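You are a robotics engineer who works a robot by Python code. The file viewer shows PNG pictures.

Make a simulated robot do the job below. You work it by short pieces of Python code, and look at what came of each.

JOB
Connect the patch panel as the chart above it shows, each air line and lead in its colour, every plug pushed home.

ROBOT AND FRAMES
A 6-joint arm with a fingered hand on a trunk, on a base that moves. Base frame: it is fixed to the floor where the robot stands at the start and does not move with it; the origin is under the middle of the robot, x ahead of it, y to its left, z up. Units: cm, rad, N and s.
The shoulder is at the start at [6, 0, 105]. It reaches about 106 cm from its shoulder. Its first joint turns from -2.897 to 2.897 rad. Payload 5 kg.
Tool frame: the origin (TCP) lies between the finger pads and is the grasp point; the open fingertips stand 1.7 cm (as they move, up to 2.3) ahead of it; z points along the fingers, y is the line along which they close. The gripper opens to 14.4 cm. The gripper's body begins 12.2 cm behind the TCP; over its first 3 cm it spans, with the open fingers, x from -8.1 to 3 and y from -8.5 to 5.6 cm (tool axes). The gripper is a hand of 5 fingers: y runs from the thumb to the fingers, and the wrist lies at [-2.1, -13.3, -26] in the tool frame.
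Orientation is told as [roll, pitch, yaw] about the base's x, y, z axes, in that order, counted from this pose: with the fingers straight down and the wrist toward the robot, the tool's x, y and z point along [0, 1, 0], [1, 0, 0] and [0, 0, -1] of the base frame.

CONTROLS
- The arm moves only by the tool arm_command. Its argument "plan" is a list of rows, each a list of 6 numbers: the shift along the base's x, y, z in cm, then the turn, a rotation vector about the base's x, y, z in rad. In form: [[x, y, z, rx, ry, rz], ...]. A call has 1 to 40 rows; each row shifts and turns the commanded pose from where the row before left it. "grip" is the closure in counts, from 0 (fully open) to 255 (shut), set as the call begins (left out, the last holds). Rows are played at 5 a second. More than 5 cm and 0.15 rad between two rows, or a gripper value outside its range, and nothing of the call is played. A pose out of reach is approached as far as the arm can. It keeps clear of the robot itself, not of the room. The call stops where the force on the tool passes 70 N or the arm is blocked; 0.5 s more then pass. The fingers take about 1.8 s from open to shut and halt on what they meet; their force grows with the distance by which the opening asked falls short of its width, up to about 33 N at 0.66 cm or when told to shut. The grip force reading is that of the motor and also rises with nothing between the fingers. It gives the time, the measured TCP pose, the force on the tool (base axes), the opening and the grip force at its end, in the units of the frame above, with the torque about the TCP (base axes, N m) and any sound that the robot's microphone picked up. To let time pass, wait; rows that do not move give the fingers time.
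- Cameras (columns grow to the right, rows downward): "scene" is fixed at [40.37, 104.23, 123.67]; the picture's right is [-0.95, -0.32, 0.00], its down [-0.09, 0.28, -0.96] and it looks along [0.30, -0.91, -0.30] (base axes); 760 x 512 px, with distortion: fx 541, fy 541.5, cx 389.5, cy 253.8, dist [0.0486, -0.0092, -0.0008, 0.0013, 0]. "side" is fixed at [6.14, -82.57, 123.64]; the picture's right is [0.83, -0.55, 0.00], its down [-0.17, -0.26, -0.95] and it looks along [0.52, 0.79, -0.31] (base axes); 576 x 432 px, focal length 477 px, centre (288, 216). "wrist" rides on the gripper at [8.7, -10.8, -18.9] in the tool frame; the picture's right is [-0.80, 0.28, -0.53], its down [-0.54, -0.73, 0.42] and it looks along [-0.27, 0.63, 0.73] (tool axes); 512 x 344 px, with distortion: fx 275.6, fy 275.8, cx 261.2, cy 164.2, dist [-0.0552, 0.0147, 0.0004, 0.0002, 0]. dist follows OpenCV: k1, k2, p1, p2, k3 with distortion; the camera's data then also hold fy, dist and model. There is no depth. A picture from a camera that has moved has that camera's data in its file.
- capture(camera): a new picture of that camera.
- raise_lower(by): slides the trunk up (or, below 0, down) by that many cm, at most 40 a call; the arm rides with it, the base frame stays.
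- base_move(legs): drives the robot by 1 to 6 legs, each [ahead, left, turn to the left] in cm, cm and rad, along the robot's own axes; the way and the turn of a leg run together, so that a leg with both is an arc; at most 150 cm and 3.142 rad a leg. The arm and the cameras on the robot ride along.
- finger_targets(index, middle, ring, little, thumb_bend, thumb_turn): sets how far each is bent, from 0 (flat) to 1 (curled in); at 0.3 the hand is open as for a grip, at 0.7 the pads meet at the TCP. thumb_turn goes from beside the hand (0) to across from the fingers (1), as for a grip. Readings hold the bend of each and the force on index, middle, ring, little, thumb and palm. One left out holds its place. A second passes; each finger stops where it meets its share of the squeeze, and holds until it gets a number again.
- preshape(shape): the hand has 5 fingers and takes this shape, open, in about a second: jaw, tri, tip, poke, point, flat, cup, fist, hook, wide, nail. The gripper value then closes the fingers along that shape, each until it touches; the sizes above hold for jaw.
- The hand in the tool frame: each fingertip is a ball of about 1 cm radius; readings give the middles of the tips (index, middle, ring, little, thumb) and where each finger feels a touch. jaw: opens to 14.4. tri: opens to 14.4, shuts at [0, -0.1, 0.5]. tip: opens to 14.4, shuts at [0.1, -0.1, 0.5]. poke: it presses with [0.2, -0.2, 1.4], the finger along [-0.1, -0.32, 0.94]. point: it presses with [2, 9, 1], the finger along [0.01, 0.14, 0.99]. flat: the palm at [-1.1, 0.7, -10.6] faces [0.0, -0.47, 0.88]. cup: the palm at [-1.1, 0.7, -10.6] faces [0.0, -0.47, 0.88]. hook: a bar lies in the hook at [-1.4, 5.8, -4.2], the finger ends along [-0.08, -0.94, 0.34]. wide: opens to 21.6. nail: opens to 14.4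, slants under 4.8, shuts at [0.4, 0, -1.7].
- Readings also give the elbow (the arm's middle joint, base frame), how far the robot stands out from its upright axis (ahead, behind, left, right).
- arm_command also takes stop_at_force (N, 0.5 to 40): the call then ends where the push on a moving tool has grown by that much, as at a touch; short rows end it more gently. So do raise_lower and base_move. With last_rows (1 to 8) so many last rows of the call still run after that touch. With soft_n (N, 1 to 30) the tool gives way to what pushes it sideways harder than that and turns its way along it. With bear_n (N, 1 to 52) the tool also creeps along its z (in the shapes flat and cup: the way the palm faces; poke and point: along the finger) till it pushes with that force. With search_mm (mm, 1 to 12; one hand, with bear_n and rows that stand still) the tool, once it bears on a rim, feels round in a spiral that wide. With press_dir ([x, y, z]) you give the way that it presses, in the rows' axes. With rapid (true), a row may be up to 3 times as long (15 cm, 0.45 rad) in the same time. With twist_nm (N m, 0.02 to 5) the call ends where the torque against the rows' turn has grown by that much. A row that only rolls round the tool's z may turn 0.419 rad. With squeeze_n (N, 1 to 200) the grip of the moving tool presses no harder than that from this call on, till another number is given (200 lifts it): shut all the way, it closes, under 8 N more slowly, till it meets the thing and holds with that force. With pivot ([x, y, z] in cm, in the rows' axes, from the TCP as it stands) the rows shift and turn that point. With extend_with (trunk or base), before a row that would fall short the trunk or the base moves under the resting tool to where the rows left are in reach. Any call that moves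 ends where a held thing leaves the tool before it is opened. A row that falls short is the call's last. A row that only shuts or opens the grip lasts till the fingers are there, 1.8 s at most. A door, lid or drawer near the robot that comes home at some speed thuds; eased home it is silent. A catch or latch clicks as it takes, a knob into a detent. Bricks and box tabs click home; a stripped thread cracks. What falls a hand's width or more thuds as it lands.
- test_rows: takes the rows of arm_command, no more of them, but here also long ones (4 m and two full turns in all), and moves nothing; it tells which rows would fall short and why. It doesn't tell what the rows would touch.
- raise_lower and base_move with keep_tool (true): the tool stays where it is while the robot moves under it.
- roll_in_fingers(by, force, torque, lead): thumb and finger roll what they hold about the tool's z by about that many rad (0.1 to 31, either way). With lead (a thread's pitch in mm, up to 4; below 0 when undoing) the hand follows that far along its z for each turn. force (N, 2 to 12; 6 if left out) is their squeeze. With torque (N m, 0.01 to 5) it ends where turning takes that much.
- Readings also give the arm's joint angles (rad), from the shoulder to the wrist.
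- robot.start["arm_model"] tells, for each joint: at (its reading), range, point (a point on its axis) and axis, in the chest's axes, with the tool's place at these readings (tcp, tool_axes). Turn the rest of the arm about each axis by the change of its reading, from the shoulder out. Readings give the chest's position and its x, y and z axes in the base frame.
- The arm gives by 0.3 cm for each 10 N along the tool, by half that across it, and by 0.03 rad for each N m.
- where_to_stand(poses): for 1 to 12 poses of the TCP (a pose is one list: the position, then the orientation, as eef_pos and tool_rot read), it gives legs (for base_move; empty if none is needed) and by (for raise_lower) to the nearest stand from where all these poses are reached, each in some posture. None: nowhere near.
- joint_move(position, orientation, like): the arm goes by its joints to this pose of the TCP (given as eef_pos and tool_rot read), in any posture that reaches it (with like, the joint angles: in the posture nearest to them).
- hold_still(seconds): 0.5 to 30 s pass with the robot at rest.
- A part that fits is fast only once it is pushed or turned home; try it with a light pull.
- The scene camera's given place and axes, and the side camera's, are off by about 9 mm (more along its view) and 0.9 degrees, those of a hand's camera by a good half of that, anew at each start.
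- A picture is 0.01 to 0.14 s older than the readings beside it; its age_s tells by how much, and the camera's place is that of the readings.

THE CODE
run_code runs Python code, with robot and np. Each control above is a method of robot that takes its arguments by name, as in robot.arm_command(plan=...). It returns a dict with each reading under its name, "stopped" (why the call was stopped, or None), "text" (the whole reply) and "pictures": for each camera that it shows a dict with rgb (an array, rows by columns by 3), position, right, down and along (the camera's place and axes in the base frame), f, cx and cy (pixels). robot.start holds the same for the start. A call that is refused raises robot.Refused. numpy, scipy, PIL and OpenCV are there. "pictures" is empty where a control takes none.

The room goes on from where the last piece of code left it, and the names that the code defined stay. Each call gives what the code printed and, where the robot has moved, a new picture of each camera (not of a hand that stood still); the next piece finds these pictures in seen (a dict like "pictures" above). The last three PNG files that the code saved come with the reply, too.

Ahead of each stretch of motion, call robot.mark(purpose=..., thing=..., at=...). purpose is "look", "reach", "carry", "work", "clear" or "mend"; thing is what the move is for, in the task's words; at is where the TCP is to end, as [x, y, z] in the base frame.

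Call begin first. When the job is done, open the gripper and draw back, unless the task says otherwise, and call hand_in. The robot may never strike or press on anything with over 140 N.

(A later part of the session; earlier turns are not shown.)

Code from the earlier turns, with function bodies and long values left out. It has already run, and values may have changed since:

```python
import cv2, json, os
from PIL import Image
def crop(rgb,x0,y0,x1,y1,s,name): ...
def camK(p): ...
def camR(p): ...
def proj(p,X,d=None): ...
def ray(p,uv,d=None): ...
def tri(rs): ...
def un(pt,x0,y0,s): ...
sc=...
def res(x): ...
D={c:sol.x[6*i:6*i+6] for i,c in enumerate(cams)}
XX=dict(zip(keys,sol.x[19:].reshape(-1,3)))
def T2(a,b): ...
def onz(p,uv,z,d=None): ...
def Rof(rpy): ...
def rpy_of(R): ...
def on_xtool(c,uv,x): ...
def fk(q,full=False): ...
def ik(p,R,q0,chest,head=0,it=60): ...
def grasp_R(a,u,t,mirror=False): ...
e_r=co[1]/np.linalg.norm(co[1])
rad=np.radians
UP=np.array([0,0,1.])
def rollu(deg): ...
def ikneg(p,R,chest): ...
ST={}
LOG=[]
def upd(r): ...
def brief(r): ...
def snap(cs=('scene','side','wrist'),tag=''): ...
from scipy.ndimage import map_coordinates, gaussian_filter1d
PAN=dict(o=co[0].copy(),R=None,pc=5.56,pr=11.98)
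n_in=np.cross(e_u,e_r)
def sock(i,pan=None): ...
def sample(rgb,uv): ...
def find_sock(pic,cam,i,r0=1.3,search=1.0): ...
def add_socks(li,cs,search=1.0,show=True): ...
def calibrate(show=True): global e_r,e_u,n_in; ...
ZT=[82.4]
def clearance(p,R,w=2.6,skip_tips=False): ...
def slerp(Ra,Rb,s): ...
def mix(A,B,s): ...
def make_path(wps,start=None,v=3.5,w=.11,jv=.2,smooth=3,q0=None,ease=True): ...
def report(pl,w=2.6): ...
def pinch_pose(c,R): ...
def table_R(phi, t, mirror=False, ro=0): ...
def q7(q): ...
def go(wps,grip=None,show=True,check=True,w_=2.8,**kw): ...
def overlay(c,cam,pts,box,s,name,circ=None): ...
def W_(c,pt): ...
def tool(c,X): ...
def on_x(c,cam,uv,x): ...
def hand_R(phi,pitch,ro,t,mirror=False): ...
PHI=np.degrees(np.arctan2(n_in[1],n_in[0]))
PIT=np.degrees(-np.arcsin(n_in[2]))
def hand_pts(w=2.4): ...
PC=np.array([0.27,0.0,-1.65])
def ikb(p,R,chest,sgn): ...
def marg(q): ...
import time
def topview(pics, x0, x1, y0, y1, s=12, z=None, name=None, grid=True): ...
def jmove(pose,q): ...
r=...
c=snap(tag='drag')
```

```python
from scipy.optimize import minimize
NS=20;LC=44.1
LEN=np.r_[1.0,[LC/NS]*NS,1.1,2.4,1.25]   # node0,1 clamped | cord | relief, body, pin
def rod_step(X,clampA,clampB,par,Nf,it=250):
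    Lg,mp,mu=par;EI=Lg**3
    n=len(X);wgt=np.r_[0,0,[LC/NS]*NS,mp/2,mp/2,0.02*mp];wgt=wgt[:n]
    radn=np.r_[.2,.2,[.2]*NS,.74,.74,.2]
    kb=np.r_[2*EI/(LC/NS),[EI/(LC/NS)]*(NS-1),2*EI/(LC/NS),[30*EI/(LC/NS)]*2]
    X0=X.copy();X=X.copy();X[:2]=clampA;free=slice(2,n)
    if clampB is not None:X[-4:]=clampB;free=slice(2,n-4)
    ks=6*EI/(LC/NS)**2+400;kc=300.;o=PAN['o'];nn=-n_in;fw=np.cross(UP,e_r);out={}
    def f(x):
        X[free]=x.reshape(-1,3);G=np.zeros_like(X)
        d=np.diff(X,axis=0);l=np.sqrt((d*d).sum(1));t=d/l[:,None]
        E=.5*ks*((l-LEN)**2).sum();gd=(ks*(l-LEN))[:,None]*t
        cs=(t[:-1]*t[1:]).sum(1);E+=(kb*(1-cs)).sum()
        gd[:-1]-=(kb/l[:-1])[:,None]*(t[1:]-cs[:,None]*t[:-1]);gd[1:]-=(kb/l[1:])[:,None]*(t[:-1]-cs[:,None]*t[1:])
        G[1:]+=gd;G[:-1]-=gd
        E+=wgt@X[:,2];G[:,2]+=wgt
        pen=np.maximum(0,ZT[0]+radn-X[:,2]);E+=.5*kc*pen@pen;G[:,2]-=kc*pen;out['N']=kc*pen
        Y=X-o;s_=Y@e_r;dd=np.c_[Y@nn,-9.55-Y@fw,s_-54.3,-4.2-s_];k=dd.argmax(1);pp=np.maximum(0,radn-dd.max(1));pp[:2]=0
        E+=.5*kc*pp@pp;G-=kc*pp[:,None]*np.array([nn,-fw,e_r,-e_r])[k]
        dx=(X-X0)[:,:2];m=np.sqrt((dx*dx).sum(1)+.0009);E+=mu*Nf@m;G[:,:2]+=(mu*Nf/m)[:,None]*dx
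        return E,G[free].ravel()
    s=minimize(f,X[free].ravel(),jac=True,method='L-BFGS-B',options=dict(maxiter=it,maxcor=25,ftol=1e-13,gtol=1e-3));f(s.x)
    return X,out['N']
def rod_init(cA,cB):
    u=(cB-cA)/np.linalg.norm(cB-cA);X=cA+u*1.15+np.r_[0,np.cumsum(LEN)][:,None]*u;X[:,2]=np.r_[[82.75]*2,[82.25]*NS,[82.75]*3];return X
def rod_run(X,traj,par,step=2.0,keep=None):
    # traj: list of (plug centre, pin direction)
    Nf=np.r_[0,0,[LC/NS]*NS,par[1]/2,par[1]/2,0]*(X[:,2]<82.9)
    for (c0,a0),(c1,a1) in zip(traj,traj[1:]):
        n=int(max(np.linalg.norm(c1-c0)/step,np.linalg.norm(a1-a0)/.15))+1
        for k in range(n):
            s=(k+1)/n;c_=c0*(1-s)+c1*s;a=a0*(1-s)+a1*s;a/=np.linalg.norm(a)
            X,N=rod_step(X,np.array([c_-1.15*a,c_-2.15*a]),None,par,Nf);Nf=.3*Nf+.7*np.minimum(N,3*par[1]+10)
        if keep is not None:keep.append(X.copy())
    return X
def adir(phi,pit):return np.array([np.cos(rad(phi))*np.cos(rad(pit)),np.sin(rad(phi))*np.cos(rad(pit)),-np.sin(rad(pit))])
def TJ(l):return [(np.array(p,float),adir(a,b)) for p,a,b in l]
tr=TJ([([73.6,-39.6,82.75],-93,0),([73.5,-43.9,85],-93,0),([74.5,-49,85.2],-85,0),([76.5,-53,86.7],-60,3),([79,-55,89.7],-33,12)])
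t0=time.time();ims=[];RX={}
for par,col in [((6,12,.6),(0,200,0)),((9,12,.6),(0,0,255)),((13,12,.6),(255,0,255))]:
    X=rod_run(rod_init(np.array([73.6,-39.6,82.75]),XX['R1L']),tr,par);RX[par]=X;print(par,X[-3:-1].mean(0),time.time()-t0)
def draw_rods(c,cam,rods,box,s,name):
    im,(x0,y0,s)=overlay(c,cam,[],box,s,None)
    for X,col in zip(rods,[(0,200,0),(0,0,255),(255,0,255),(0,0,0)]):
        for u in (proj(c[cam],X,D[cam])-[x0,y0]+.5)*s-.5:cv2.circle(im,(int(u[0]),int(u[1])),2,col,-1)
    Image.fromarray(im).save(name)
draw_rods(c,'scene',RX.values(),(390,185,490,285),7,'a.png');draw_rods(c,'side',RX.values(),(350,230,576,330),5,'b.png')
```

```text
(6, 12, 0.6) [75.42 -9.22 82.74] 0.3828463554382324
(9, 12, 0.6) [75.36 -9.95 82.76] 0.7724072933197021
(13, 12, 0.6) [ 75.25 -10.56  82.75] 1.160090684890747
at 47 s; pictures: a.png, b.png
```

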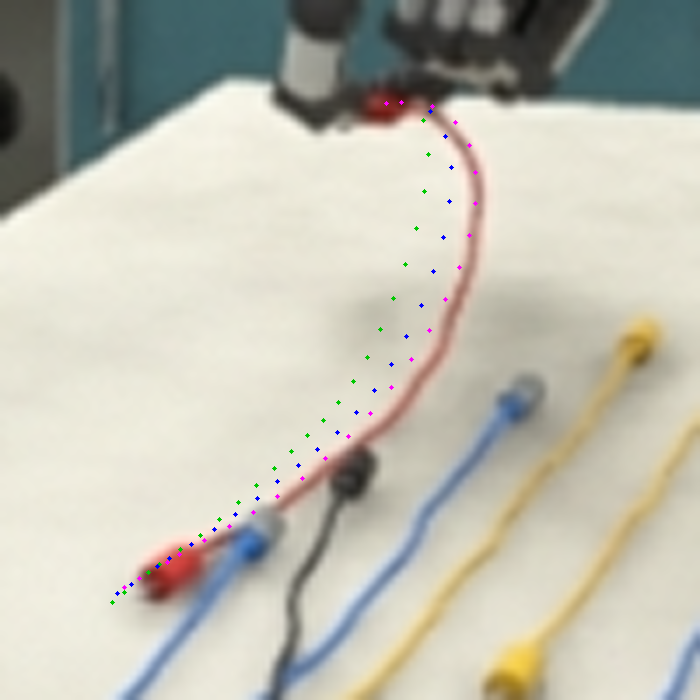

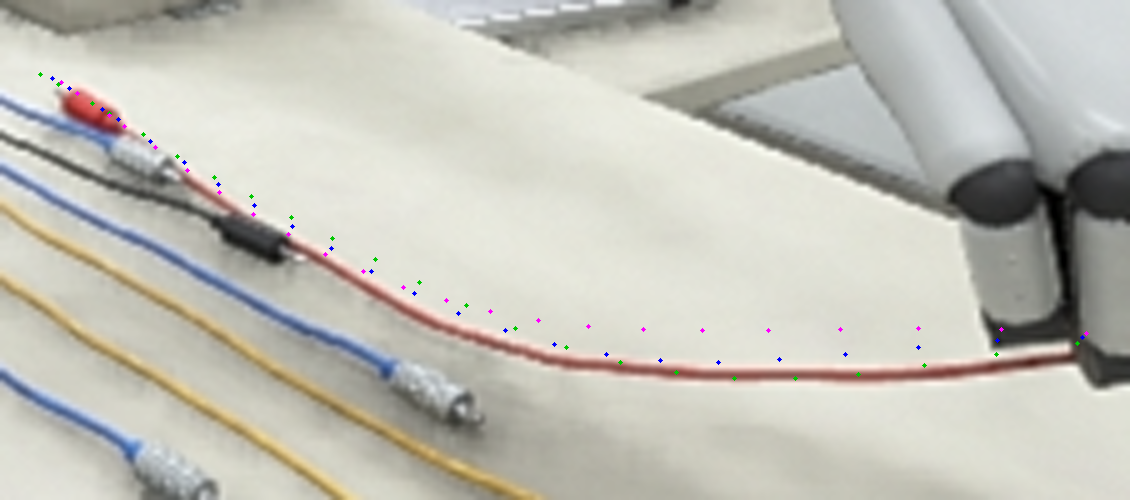

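```python
from scipy.ndimage import distance_transform_edt as edt
def redmask(rgb):
    f=rgb.astype(float);return (f[...,0]-f[...,1]>28)&(f[...,0]-f[...,2]>28)&(np.abs(f[...,1]-f[...,2])<30)
DT={k:edt(~redmask(c[k]['rgb'])) for k in ('scene','side')}
def fit_cost(X):
    e=[]
    for k in DT:
        u=proj(c[k],X[3:-1],D[k]);ok=(u[:,0]<555)&(u[:,1]<430);e+=list(map_coordinates(DT[k],[u[ok,1],u[ok,0]],order=1))
    return np.mean(np.square(e))**.5
resl=[]
for Lg in (8,10,12,14):
  for mp in (3,8,16):
    for mu in (.15,.35,.7):
        X=rod_run(rod_init(np.array([73.6,-39.6,82.75]),XX['R1L']),tr,(Lg,mp,mu),step=1.5);resl.append((fit_cost(X),Lg,mp,mu,X))
resl.sort(key=lambda a:a[0])
for a in resl[:10]:print(np.round(a[:4],2),a[4][-3:-1].mean(0))
draw_rods(c,'scene',[a[4] for a in resl[:2]],(390,185,490,285),6,'a.png');draw_rods(c,'side',[a[4] for a in resl[:2]],(350,230,576,330),4,'b.png')
```

```text
[ 1.86 10.   16.    0.15] [ 75.   -11.01  82.72]
[ 1.87 10.    3.    0.35] [ 75.08 -10.81  82.83]
[ 1.95 10.    8.    0.15] [ 74.89 -11.19  82.78]
[ 1.98 10.    8.    0.35] [ 75.15 -10.67  82.8 ]
[ 2.03 10.    3.    0.15] [ 74.86 -11.24  82.84]
[2.16 8.   3.   0.35] [ 75.27 -10.51  82.85]
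[2.18 8.   8.   0.35] [ 75.3  -10.32  82.8 ]
[ 2.21 10.   16.    0.35] [ 75.2  -10.49  82.73]
[ 2.24 12.    3.    0.35] [ 75.07 -11.13  82.86]
[ 2.29 12.    8.    0.35] [ 75.08 -10.89  82.82]
at 47 s; pictures: a.png, b.png
```

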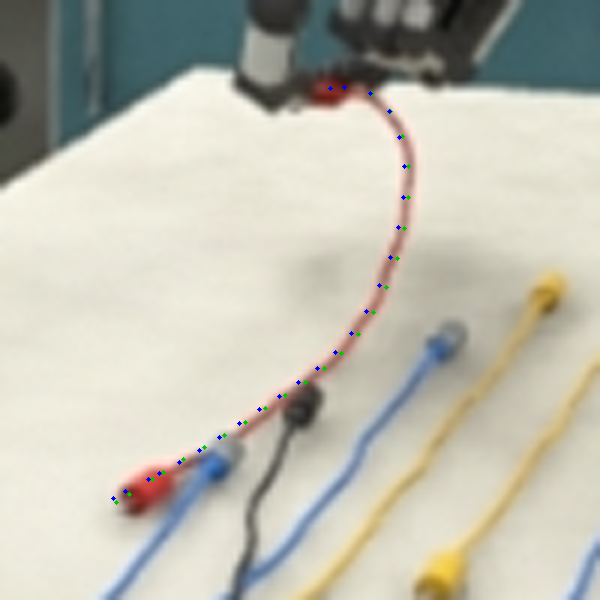

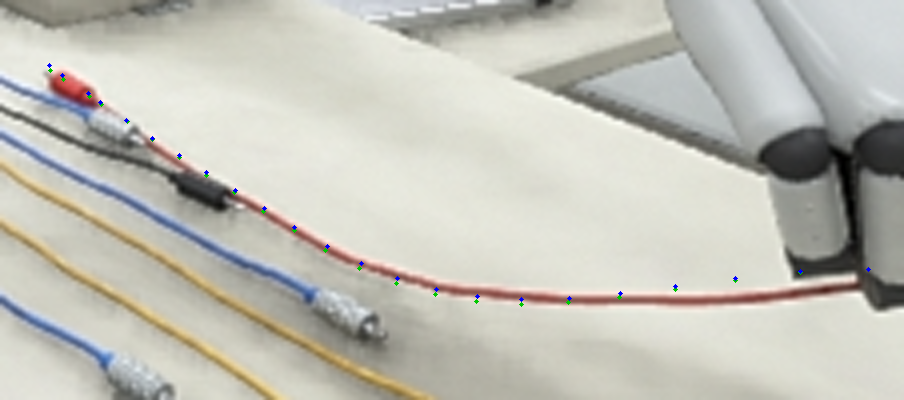

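```python
PARS=[(10,8,.3),(10,16,.2),(10,4,.5)]
LEADS={k:(XX[k+'L'].copy(),XX[k+'R'].copy()) for k in sc}
def plan_view(groups,name,skip=(),s=5,box=(44,104,-62,62)):
    x0,x1,y0,y1=box;ims=[]
    P_=lambda X:(int((y1-X[1])*s),int((x1-X[0])*s))
    for g in groups:
        im=np.full((int((x1-x0)*s),int((y1-y0)*s),3),245,np.uint8)
        cv2.polylines(im,[np.array([P_(p) for p in [(82.7,56.6),(81.1,-1.7),(99,-2.2),(100.5,56)]])],True,(0,0,0),1)
        cv2.line(im,P_((49.5,59)),P_((46,-62)),(0,0,0),1)
        for k,(a,b) in LEADS.items():
            if k in skip:continue
            cv2.line(im,P_(a),P_(b),(170,170,170),1)
            for e in (a,b):cv2.line(im,P_(e+[0,1.4,0]),P_(e-[0,1.4,0]),(150,150,150),5)
        for X,col in g:
            cv2.polylines(im,[np.array([P_(p) for p in X])],False,col,1,cv2.LINE_AA);cv2.line(im,P_(X[-3]),P_(X[-2]),col,4)
        ims.append(im)
    if len(ims)>2:
        if len(ims)%2:ims.append(ims[0]*0)
        im=np.vstack([np.hstack(ims[i:i+2]) for i in range(0,len(ims),2)])
    else:im=np.hstack(ims)
    Image.fromarray(im).save(name)
def free_end(X):
    d=X[-1]-X[-3];return np.r_[X[-3:-1].mean(0),np.degrees(np.arctan2(d[1],d[0]))]
def try_trajs(cands,start,pre=None,skip=(),name='a.png'):
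    gs=[]
    for cd in cands:
        g=[]
        for par,col in zip(PARS,[(220,0,0),(0,150,0),(0,0,220)]):
            X=start[par] if isinstance(start,dict) else start;keep=[]
            X=rod_run(X,TJ(cd),par,step=1.5,keep=keep)
            if par==PARS[0]:g+=[(k_,(255,190,190)) for k_ in keep[:-1]]
            g.append((X,col));print(free_end(X),end=' ')
        print();gs.append(g)
    plan_view(gs,name,skip)
X0s={par:rod_run(rod_init(np.array([73.6,-39.6,82.75]),XX['R1L']),tr,par,step=1.5) for par in PARS}
s0=([79,-55,89.7],-33,12);end=[(sock(17)-7*n_in,PHI,PIT),(sock(17)-1.4*n_in,PHI,PIT)]
cands=[[s0,([82,-40,96],-10,20),([81,-10,98],0,30)]+end,
 [s0,([92,-45,95],-10,10),([96,-25,100],10,10),([84,-5,104],10,25)]+end,
 [s0,([93,-46,110],-20,-10),([95,-30,118],-10,-10),([86,-5,114],0,10)]+end,
 [s0,([93,-46,110],-20,-10),([98,-33,124],-10,-20),([88,-15,122],0,0),([81,5,108],0,20)]+end]
try_trajs(cands,X0s,skip=('R1',))
```

```text
[ 77.4  -17.86  82.8  -69.48] [ 79.14 -16.99  82.73 -64.78] [ 77.89 -18.27  82.83 -70.79] 
[ 64.76 -17.74  82.8  -93.19] [  50.11   -9.83   82.74 -124.16] [ 77.24 -16.56  82.83 -59.01] 
[ 68.25 -18.11  82.8  -84.57] [ 64.42 -17.15  82.74 -91.28] [ 74.47 -18.63  82.83 -75.13] 
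[ 72.54 -18.04  82.8  -75.54] [ 71.55 -17.86  82.73 -76.96] [ 76.04 -18.33  82.83 -70.73]
at 47 s; pictures: a.png
```

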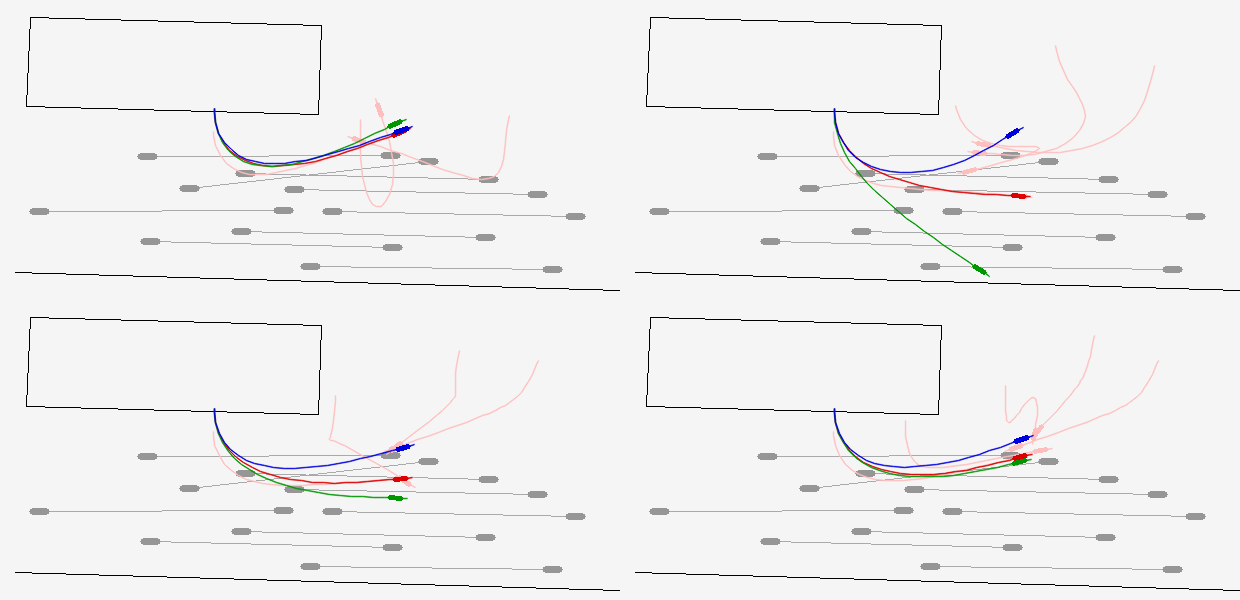

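```python
cands=[[s0,([86,-45,91],-10,10),([87,-25,92],0,15),([85,-8,96],10,25),([80,8,97],10,30)]+end,
 [s0,([84,-45,92],0,15),([85,-25,93],30,20),([83,-5,96],40,25),([79,12,97],30,30)]+end,
 [s0,([80,-40,92],-10,15),([78,-20,93],0,20),([76,5,94],0,25)]+end,
 [s0,([76,-40,94],-20,15),([70,-20,96],-20,20),([70,5,96],-20,25)]+end]
try_trajs(cands,X0s,skip=('R1',))
```

```text
[  49.24   -9.2    82.8  -126.79] [ 37.23  18.13  82.74 178.56] [ 75.91 -18.53  82.83 -73.06] 
[ 64.4  -17.62  82.8  -93.79] [  47.45   -7.28   82.74 -131.48] [ 76.86 -18.14  82.83 -72.36] 
[ 74.75 -18.    82.8  -72.86] [ 75.7  -15.31  82.73 -59.53] [ 78.84 -17.92  82.83 -68.53] 
[ 78.02 -16.29  82.8  -59.46] [ 78.09 -13.42  82.73 -50.26] [ 77.16 -17.94  82.83 -67.59]
at 47 s; pictures: a.png
```

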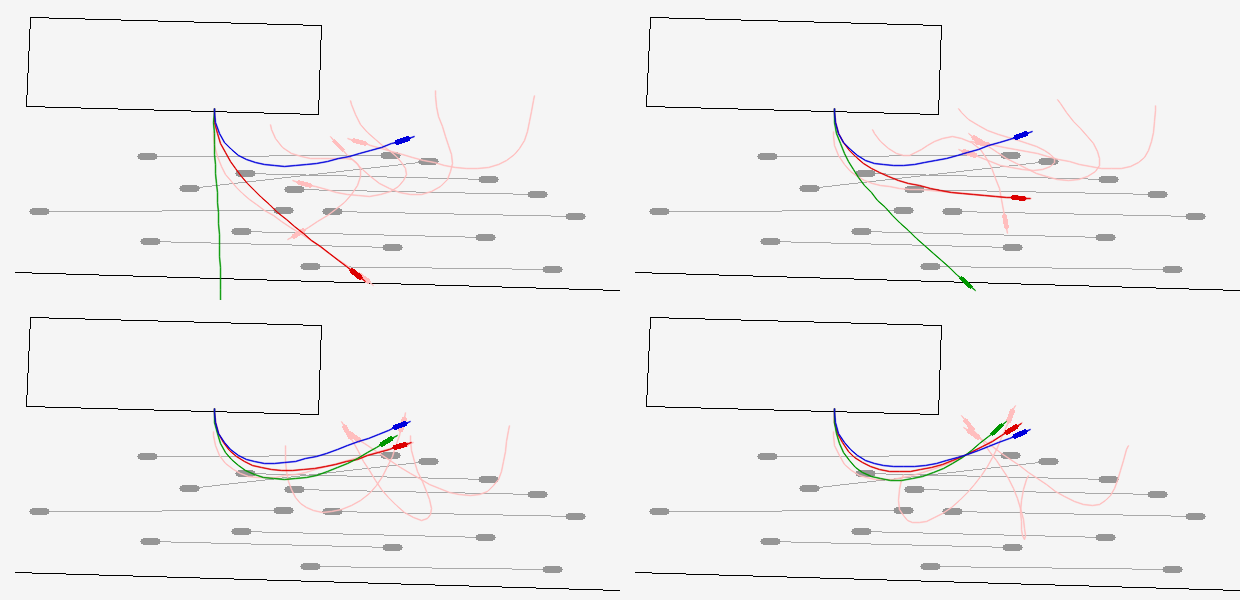

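```python
cands=[[s0,([88,-47,106],-15,15),([94,-28,119],20,25),([90,-6,119],60,25),([83,10,106],60,25),([79,19,96],25,32)]+end,
 [s0,([90,-50,108],-15,15),([97,-32,120],30,30),([92,-10,119],70,30),([84,8,108],65,30),([80,18,97],40,32)]+end,
 [s0,([86,-50,110],-15,20),([92,-32,122],30,30),([88,-8,120],75,30),([83,12,106],75,30),([79,20,96],40,32)]+end,
 [s0,([88,-50,112],-15,10),([96,-30,124],20,10),([92,-8,123],50,15),([84,10,108],45,25),([80,18,97],20,32)]+end]
try_trajs(cands,X0s,skip=('R1',))
for cd in cands:
    pl=make_path([pinch_pose(p,hand_R(a,b,0,33)) for p,a,b in cd[1:-1]]);report(pl,1)
```

```text
[ 72.78 -18.06  82.8  -76.06] [ 71.77 -17.97  82.73 -77.64] [ 77.71 -18.38  82.83 -70.56] 
[ 76.51 -17.73  82.8  -70.06] [ 76.09 -17.73  82.73 -70.78] [ 77.65 -18.37  82.83 -70.95] 
[ 75.39 -17.9   82.8  -71.79] [ 75.34 -17.7   82.73 -70.94] [ 76.5  -18.41  82.83 -71.94] 
[ 75.68 -17.83  82.8  -70.95] [ 75.53 -17.59  82.73 -70.33] [ 76.34 -18.34  82.83 -71.95] 
rows 35 ikerr 0.0001 clear(table,panel,chart) [7.04 5.89 2.65] 
 qmin [-0.51  0.23  0.63 -1.16  0.9   0.37] qmax [ 0.59  0.9   1.67 -0.55  1.93  1.77] end [-0.5   0.78  1.16 -1.16  1.93  1.55]
rows 84 ikerr 0.0796 clear(table,panel,chart) [7.04 5.52 1.34] 
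 qmin [-0.51  0.26  0.08 -1.16  0.94  0.01] qmax [ 0.59  1.17  1.64 -0.48  1.93  1.77] end [-0.5   0.78  1.16 -1.16  1.93  1.55]
rows 40 ikerr 0.0038 clear(table,panel,chart) [7.04 5.68 2.55] 
 qmin [-0.52  0.22  0.21 -1.16  0.84 -0.02] qmax [ 0.59  1.02  1.69 -0.4   1.93  1.77] end [-0.5   0.78  1.16 -1.16  1.93  1.55]
rows 36 ikerr 0.0001 clear(table,panel,chart) [7.04 5.89 2.45] 
 qmin [-0.5   0.27  0.63 -1.16  1.06  0.51] qmax [ 0.59  0.9   1.54 -0.52  1.93  1.77] end [-0.5   0.78  1.16 -1.16  1.93  1.55]
at 47 s; pictures: a.png
```

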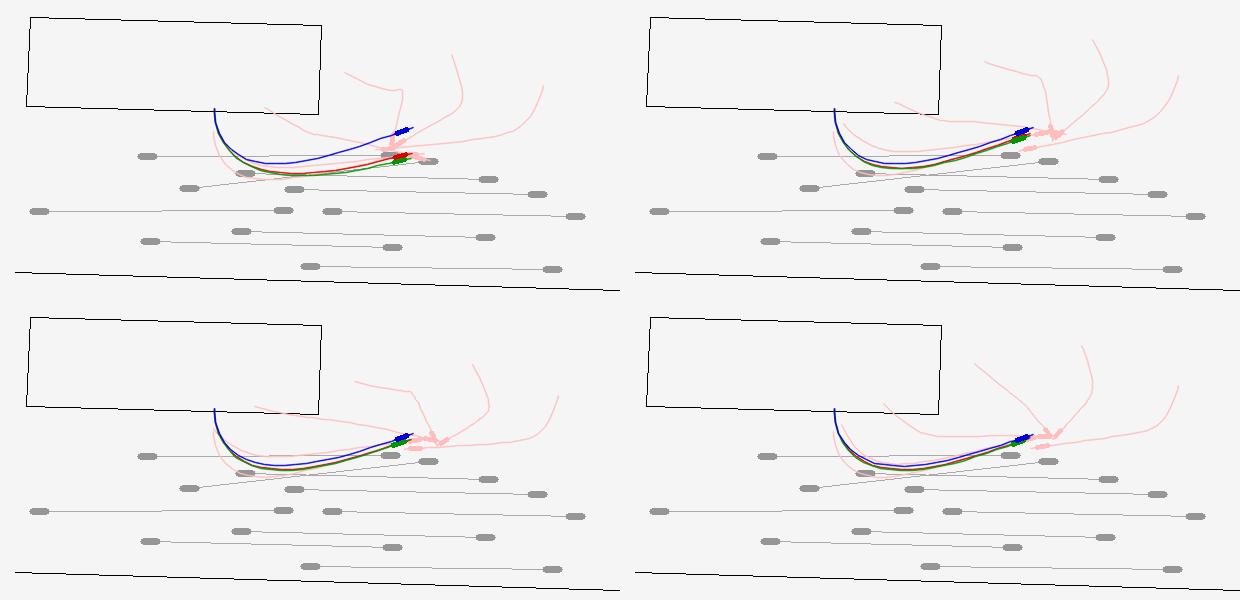

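```python
end=[(sock(15)-7*n_in,PHI,PIT),(sock(15)-1.4*n_in,PHI,PIT)]
cands=[[s0,([87,-48,108],-15,15),([90,-30,120],35,20),([90,-2,120],35,20),([84,18,106],35,25),([80,29,97],15,32)]+end,
 [s0,([87,-48,108],-15,15),([90,-30,120],55,20),([90,-2,120],55,20),([85,18,104],60,25),([81,31,97],40,32)]+end,
 [s0,([87,-48,108],-15,15),([88,-30,116],20,15),([88,-2,116],20,15),([84,18,104],20,25),([80,29,97],5,32)]+end,
 [s0,([87,-48,108],-15,5),([90,-30,122],10,0),([90,-2,122],10,0),([84,18,108],10,15),([80,29,97],5,30)]+end]
try_trajs(cands,X0s,skip=('R1',))
for cd in cands:print(clearance(*pinch_pose(cd[3][0],hand_R(*cd[3][1:],0,33)),1)[0])
for pos,ph in [([76.5,-7,83.1],-72),([75,-7,83.1],-76),([77.5,-6,83.1],-68)]:
    P_=pinch_pose(pos,table_R(ph,33));print(clearance(*P_,2.2,True),ikb(*P_,[12.5,28,106],1))
print(ikb(*pinch_pose(sock(11)-1.4*n_in,hand_R(PHI,PIT,0,33)),[12.5,28,106],1),ikb(*pinch_pose(sock(11)-1.4*n_in,hand_R(PHI,PIT,0,33)),[12.5,33,106],1))
```

```text
[ 73.97  -6.82  82.8  -74.59] [ 73.06  -6.71  82.74 -75.53] [ 74.21  -7.58  82.83 -76.97] 
[ 76.41  -6.94  82.8  -71.82] [ 76.13  -6.3   82.73 -69.51] [ 76.79  -7.42  82.83 -72.89] 
[ 71.97  -6.28  82.8  -77.75] [ 68.24  -5.98  82.74 -83.01] [ 72.69  -7.02  82.83 -79.47] 
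[ 72.32  -6.36  82.8  -76.78] [ 71.87  -6.21  82.73 -76.4 ] [ 73.81  -6.99  82.83 -76.49] 
[36.99 13.88  2.81]
[36.99 13.88  1.83]
[32.99 10.43  5.52]
[39.01 15.9   4.78]
(array([0.32, 0.56, 7.3 ]), (np.int64(32), np.int64(15), np.int64(56))) [ 0.24  1.    1.17 -1.29  1.71  2.55]
(array([0.32, 1.14, 8.21]), (np.int64(32), np.int64(14), np.int64(55))) [ 0.25  0.99  1.17 -1.28  1.76  2.57]
(array([ 0.32, -0.57,  6.79]), (np.int64(32), np.int64(14), np.int64(56))) [ 0.22  0.98  1.21 -1.29  1.66  2.56]
[-0.53  1.14  0.61 -1.31  2.21  1.32] [-0.47  1.01  0.85 -1.22  2.02  1.44]
at 47 s; pictures: a.png
```

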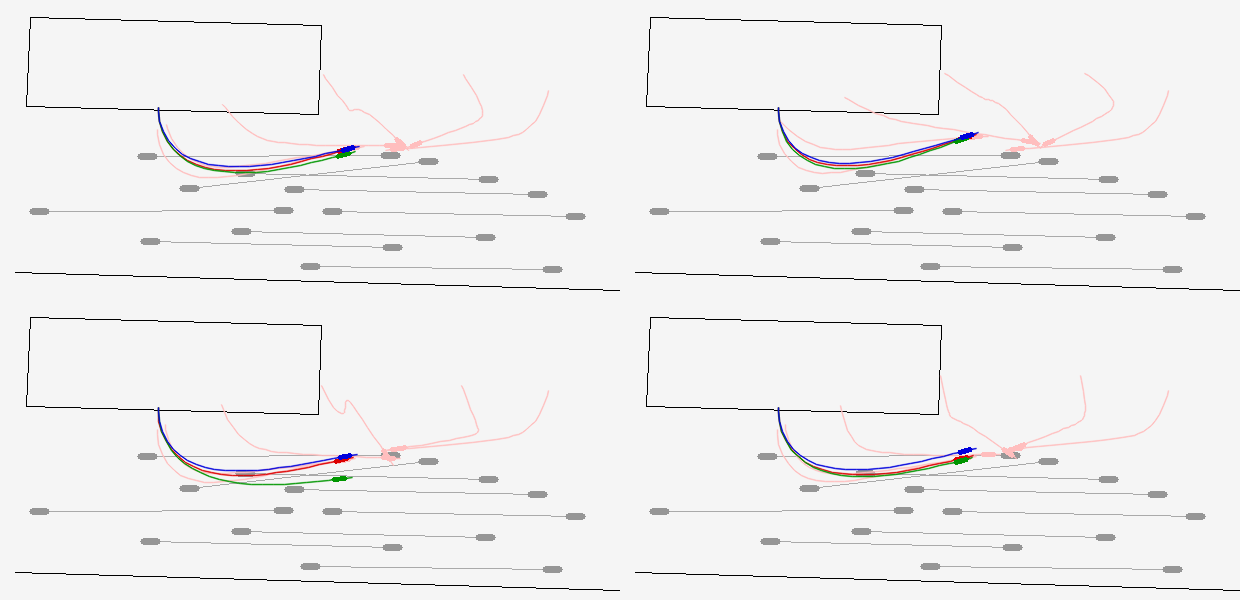

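```python
robot.mark(purpose="carry",thing="red lead plug to socket 15",at=[float(x) for x in sock(15)])
r=go([pinch_pose([87,-49,106],hand_R(-15,15,0,33)),pinch_pose([90,-40,117],hand_R(20,20,0,33)),pinch_pose([89,-30,120],hand_R(55,20,0,33))],v=3,w_=1)
c=snap(tag='high')
Xh={par:rod_run(X0s[par],TJ([s0,([87,-49,106],-15,15),([90,-40,117],20,20),([89,-30,120],55,20)]),par,step=1.5) for par in PARS}
draw_rods(c,'scene',Xh.values(),(320,40,520,300),3,'a.png');draw_rods(c,'side',Xh.values(),(340,40,576,330),3,'b.png');overlay(c,'wrist',[],(200,160,320,260),5,'c.png');
```

```text
rows 19 ikerr 0.0001 clear(table,panel,chart) [ 7.04 24.33 15.58] 
 qmin [ 0.48  0.56  0.74 -1.11  1.09 -0.16] qmax [ 0.59  0.9   1.09 -0.22  1.3   1.77] end [ 0.49  0.56  0.87 -0.22  1.22 -0.16]
test: every row is in reach
fingertips at the last pose, as now bent (base frame): [[90.2, -30.5, 120.0], [87.1, -32.3, 126.3], [85.5, -34.3, 126.7], [84.3, -35.7, 127.0], [87.9, -29.1, 120.2]]
t 51.3 p [89.26, -29.95, 118.32] rot [0.232, -0.003, -0.61] F [1.0, 0.5, 0.2] w 0.45 ff [24.6, 0.0, 0.0, 0.0, 24.6, 0.0] stop None
   > touch: [[0.34, 0.49, -1.09], -, -, -, [0.47, -0.72, -1.24]]
   > joints allow a turn about the tool's z of: [0.698, -0.873]
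   miss [ 0.2  -0.04 -0.01] [ 0.14 -0.31  0.05] q [ 0.48  0.56  0.88 -0.21  1.21 -0.15]
at 51 s; pictures: scene, wrist, side, a.png, b.png, c.png
```

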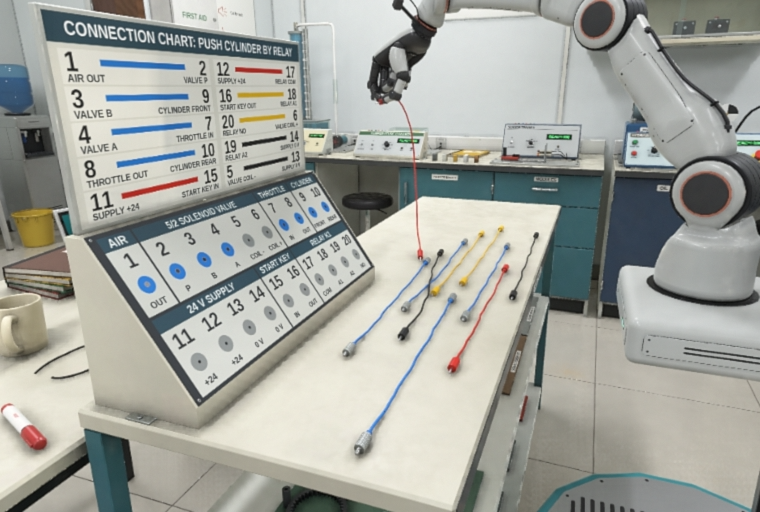

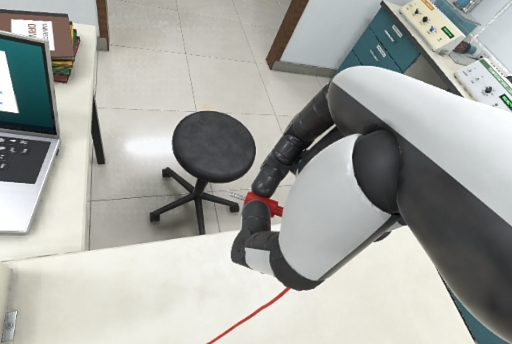

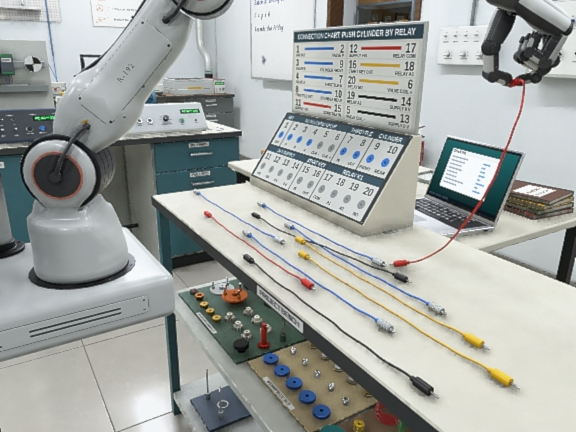

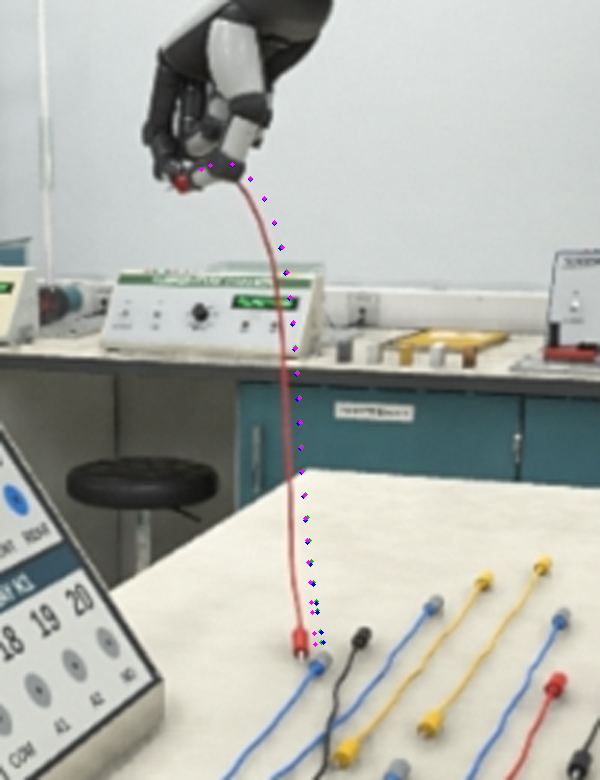

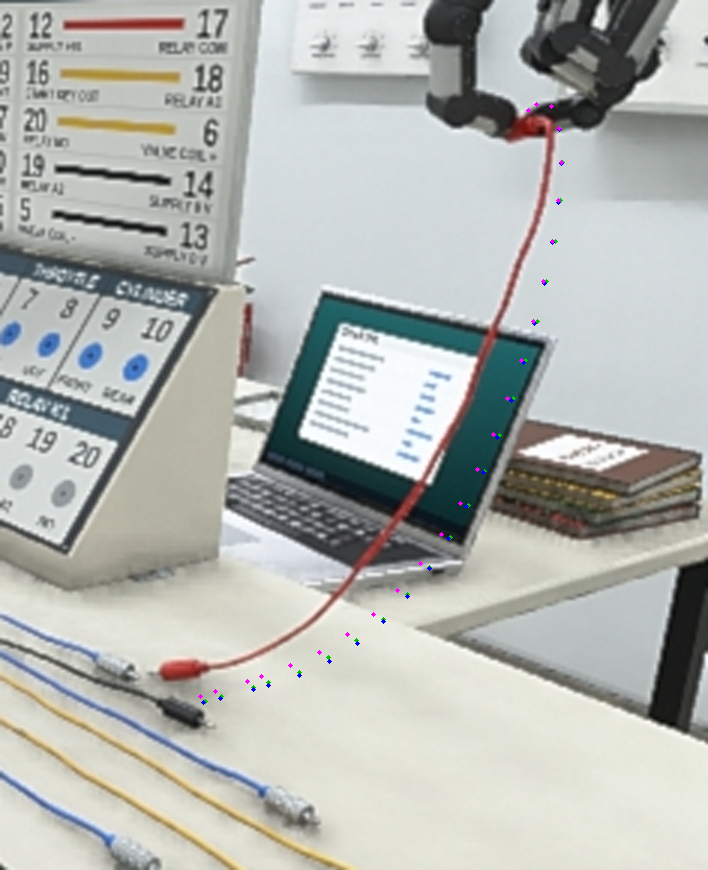

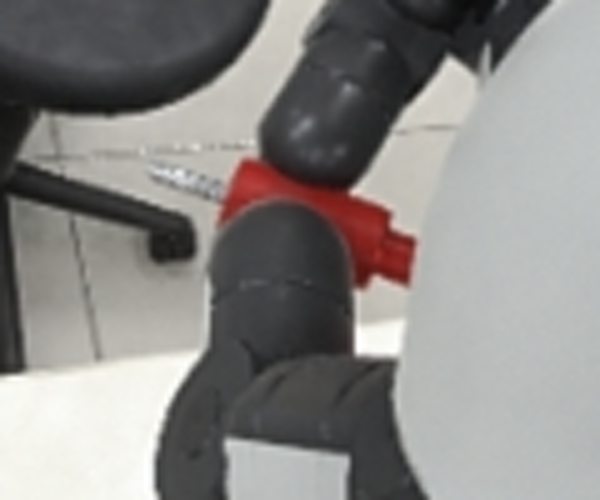

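```python
crop(c['side']['rgb'],490,62,540,100,16,'a.png');crop(c['scene']['rgb'],365,80,415,118,16,'b.png');crop(c['wrist']['rgb'],220,178,295,228,12,'c.png')
c_hi=c;c_dr=[l for l in LOG if l['tag']=='drag'][0]
DTS=[{k:edt(~redmask(cc[k]['rgb'])) for k in ('scene','side')} for cc in (c_dr,c_hi)]
def fit_cost2(X,cc,DT):
    e=[]
    for k in DT:
        u=proj(cc[k],X[3:-1],D[k]);ok=(u[:,0]<555)&(u[:,1]<430);e+=list(map_coordinates(DT[k],[u[ok,1],u[ok,0]],order=1))
    return np.mean(np.square(e))**.5
resl=[]
tr2=TJ([([79,-55,89.7],-33,10),([86,-49,105],-13,10),([89.3,-40,116],20,13),([89.2,-30,119.4],53,13)])
for Lg in (6,7.5,9,11):
  for mp in (5,15,35):
    for mu in (.15,.3,.6):
        X=rod_run(rod_init(np.array([73.6,-39.6,82.75]),XX['R1L']),tr,(Lg,mp,mu),step=1.5);e1=fit_cost2(X,c_dr,DTS[0])
        X2=rod_run(X,tr2,(Lg,mp,mu),step=1.5);e2=fit_cost2(X2,c_hi,DTS[1]);resl.append((e1+e2,e1,e2,Lg,mp,mu,X2))
resl.sort(key=lambda a:a[0])
for a in resl[:8]:print(np.round(a[:6],2),free_end(a[6]))
print('L now',tri([ray(c['scene'],un((300,640),320,40,3),D['scene']),ray(c['side'],un((178,670),340,40,3),D['side'])]))
```

```text
[ 4.33  2.46  1.87  9.   35.    0.3 ] [ 76.28 -19.17  83.04 111.32]
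[ 4.39  2.91  1.48  9.   15.    0.6 ] [ 76.12 -18.97  83.17 111.04]
[ 5.15  2.68  2.47 11.   35.    0.3 ] [ 75.92 -20.27  83.29 106.21]
[ 5.69  2.92  2.78 11.   15.    0.6 ] [ 75.95 -20.21  83.42 105.57]
[7.46 2.33 5.13 9.   5.   0.6 ] [ 75.95 -21.04  83.19 112.8 ]
[ 7.48  3.46  4.02  7.5  15.    0.6 ] [ 76.41 -18.43  82.96 114.94]
[ 7.49  2.99  4.5   7.5  35.    0.3 ] [ 76.59 -18.61  82.8  115.16]
[ 7.95  1.99  5.97  9.   15.    0.3 ] [ 75.94 -21.43  83.12 113.39]
L now [ 75.74 -19.45  83.16]
at 51 s; pictures: a.png, b.png, c.png
```

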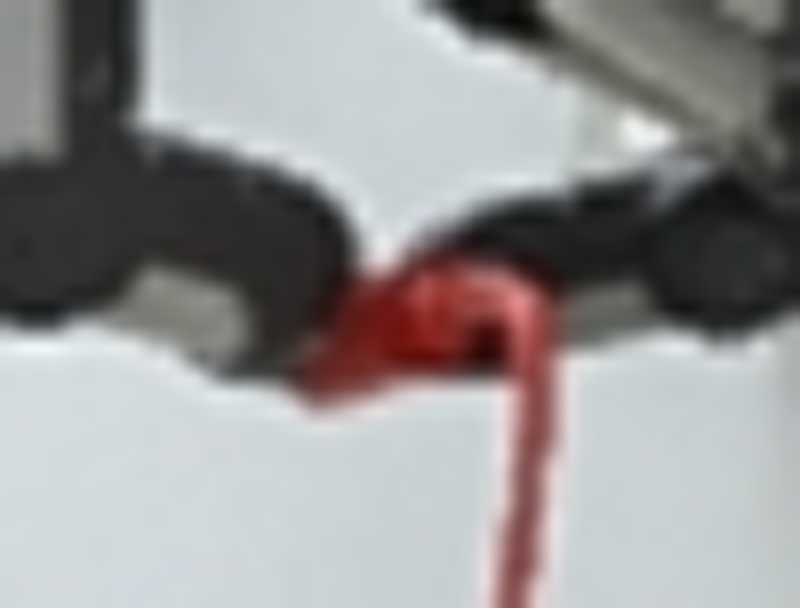

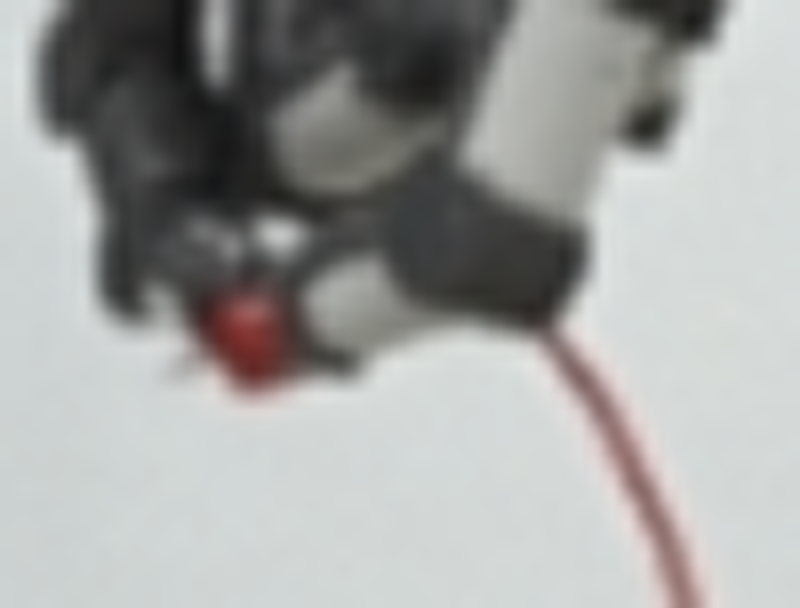

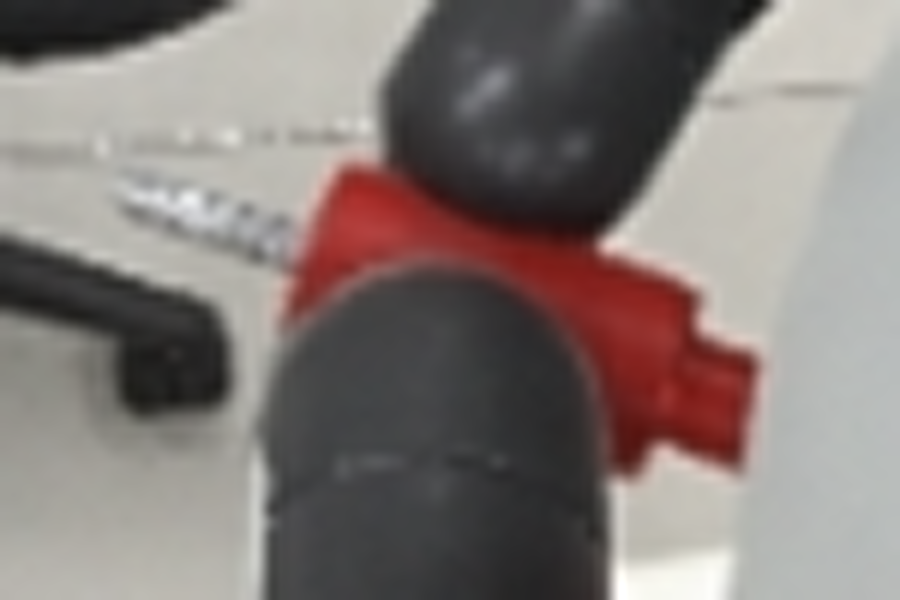

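```python
PARS=[(9,25,.4),(9,15,.6),(10,35,.3)]
X0s={par:rod_run(rod_run(rod_init(np.array([73.6,-39.6,82.75]),XX['R1L']),tr,par,step=1.5),tr2,par,step=1.5) for par in PARS}
s0=([89.2,-30,119.4],53,13)
cands=[[s0,([89,2,119.4],53,13),([85,18,104],60,20),([81,31,97],40,30)]+end,
 [s0,([89,-28,127],53,13),([89,4,127],53,13),([85,18,106],60,20),([81,31,97],40,30)]+end,
 [s0,([89,2,119.4],53,13),([82,18,102],30,20),([79,30,96],5,30)]+end,
 [s0,([89,-28,127],53,13),([89,4,127],53,13),([82,18,104],30,20),([79,30,96],5,30)]+end]
try_trajs(cands,X0s,skip=('R1',))
```

```text
[ 76.96  -9.15  82.7  -78.53] [ 76.85  -9.25  82.74 -79.17] [ 76.88  -8.3   82.69 -74.23] 
[ 82.85  -7.89  82.7  -67.86] [ 82.68  -8.18  82.74 -69.07] [ 82.23  -7.19  82.69 -65.03] 
[ 76.    -8.39  82.7  -78.96] [ 75.98  -8.62  82.74 -79.73] [ 75.4   -7.89  82.69 -75.36] 
[ 82.28  -7.36  82.7  -68.47] [ 82.07  -7.58  82.74 -69.56] [ 81.63  -6.66  82.69 -64.54]
at 51 s; pictures: a.png
```

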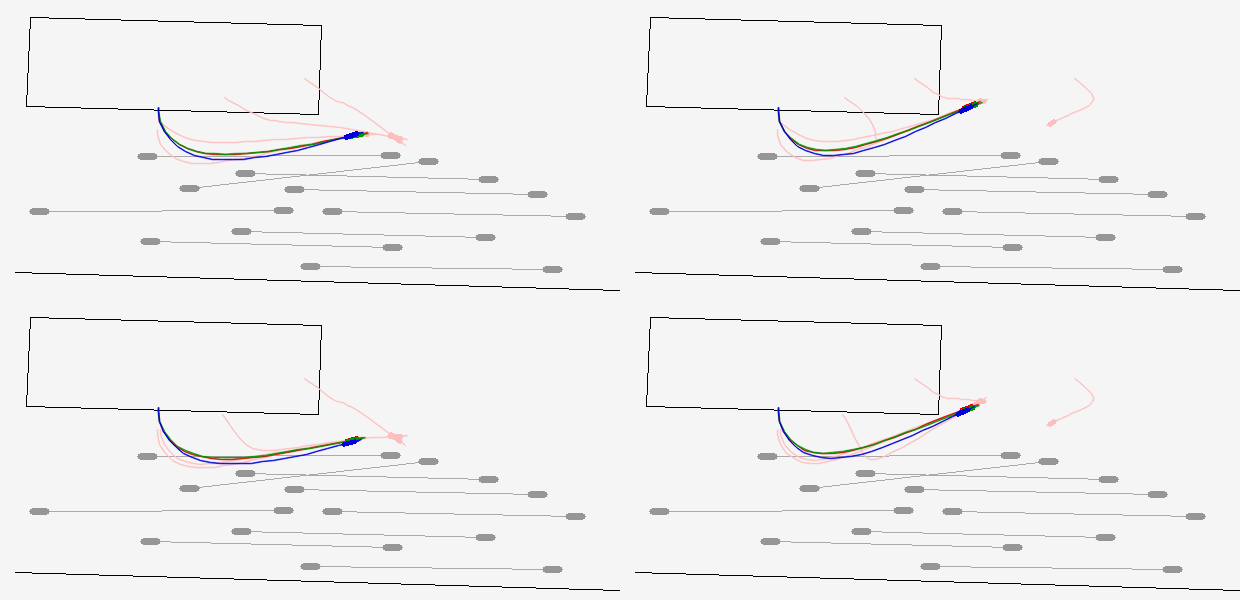

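```python
r=upd(robot.base_move(legs=[[-.2,32,0]]));brief(r);print(ST['chest'],ST['head'])
assert r['stopped'] is None and r['width']>.2
r=go([pinch_pose([82.5,18,103],hand_R(32,25,0,33)),pinch_pose([79,29,96],hand_R(5,33,0,33)),pinch_pose(sock(15)-5.6*n_in,hand_R(PHI,PIT,0,33))],v=3,w_=1)
c=snap(tag='pre15');add_socks(len(LOG)-1,['wrist']);calibrate()
def plug_crops(c,s=(16,11,20)):
    X=W_(c,PC+[.6,0,.6]);out={}
    for cam,hw,sc_,nm in (('scene',(28,22),s[0],'a.png'),('wrist',(48,34),s[1],'b.png'),('side',(20,15),s[2],'c.png')):
        u=proj(c[cam],X,D[cam])[0]
        if not(0<u[0]<c[cam]['rgb'].shape[1] and 0<u[1]<c[cam]['rgb'].shape[0]):continue
        _,out[cam]=overlay(c,cam,[],(u[0]-hw[0],u[1]-hw[1],u[0]+hw[0],u[1]+hw[1]),sc_,nm)
    c['crops']=out;print(out)
plug_crops(c)
```

```text
t 54.2 p [89.07, 2.26, 118.38] rot [0.232, -0.002, -0.612] F [-0.4, -0.4, 0.3] w 0.49 ff [12.8, 0.1, 0.1, 0.0, 13.4, 0.0] stop None
   > touch: [[0.31, 0.57, -1.27], -, -, -, [0.28, -0.69, -1.3]]
[ 12.28  32.36 105.87] 0.001799998056003779
rows 15 ikerr 0.0000 clear(table,panel,chart) [8.87 4.49 1.64] 
 qmin [-0.18  0.28  0.86 -1.11  0.86 -0.16] qmax [ 0.49  0.62  1.68 -0.21  1.58  1.54] end [-0.18  0.62  1.44 -1.11  1.58  1.54]
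test: every row is in reach
fingertips at the last pose, as now bent (base frame): [[80.3, 29.2, 91.8], [78.8, 30.8, 98.6], [76.5, 31.1, 99.6], [74.8, 31.4, 100.5], [80.2, 31.9, 92.0]]
t 58.3 p [79.59, 30.5, 90.36] rot [-0.039, 0.0, -1.592] F [0.0, 0.3, -0.2] w 0.48 ff [14.1, 0.1, 0.0, 0.0, 13.7, 0.0] stop None
   > touch: [[0.31, 0.49, -1.31], -, -, -, [0.33, -0.73, -1.39]]
   > joints allow a turn about the tool's z of: [1.222, -1.222]
   miss [-0.17  0.07  0.11] [0.   0.1  0.27] q [-0.18  0.62  1.45 -1.11  1.58  1.54]
15 wrist 4:(0.12,-0.11,r1.29) 5:(0.19,-0.11,r1.30) 13:(0.01,-0.28,r1.28) 14:(0.08,-0.25,r1.28) 15:(0.12,-0.22,r1.29) 16:(0.17,-0.19,r1.28) 17:(0.18,-0.16,r1.27) 18:(0.14,-0.13,r1.26)
cost 35.8 461
[[-0.42  0.56 -0.38 -0.09 -0.68 -0.03]
 [ 0.02 -0.03  0.57 -0.35 -0.04 -0.7 ]
 [ 0.36  1.15 -0.35 -0.12  0.46 -0.4 ]]
sd [0.05 0.1  0.06 0.05 0.06 0.06 0.08 0.09 0.09]
pan [92.13 52.55 98.62] 5.594 12.059 [ 81.8  -2.1 -57.4] zp 82.72 dl max [0.01 0.03 0.04 0.02 0.09 0.07]
{'scene': (280, 266, 16), 'wrist': (205, 165, 11), 'side': (267, 157, 20)}
at 58 s; pictures: scene, wrist, side, a.png, b.png, c.png
```

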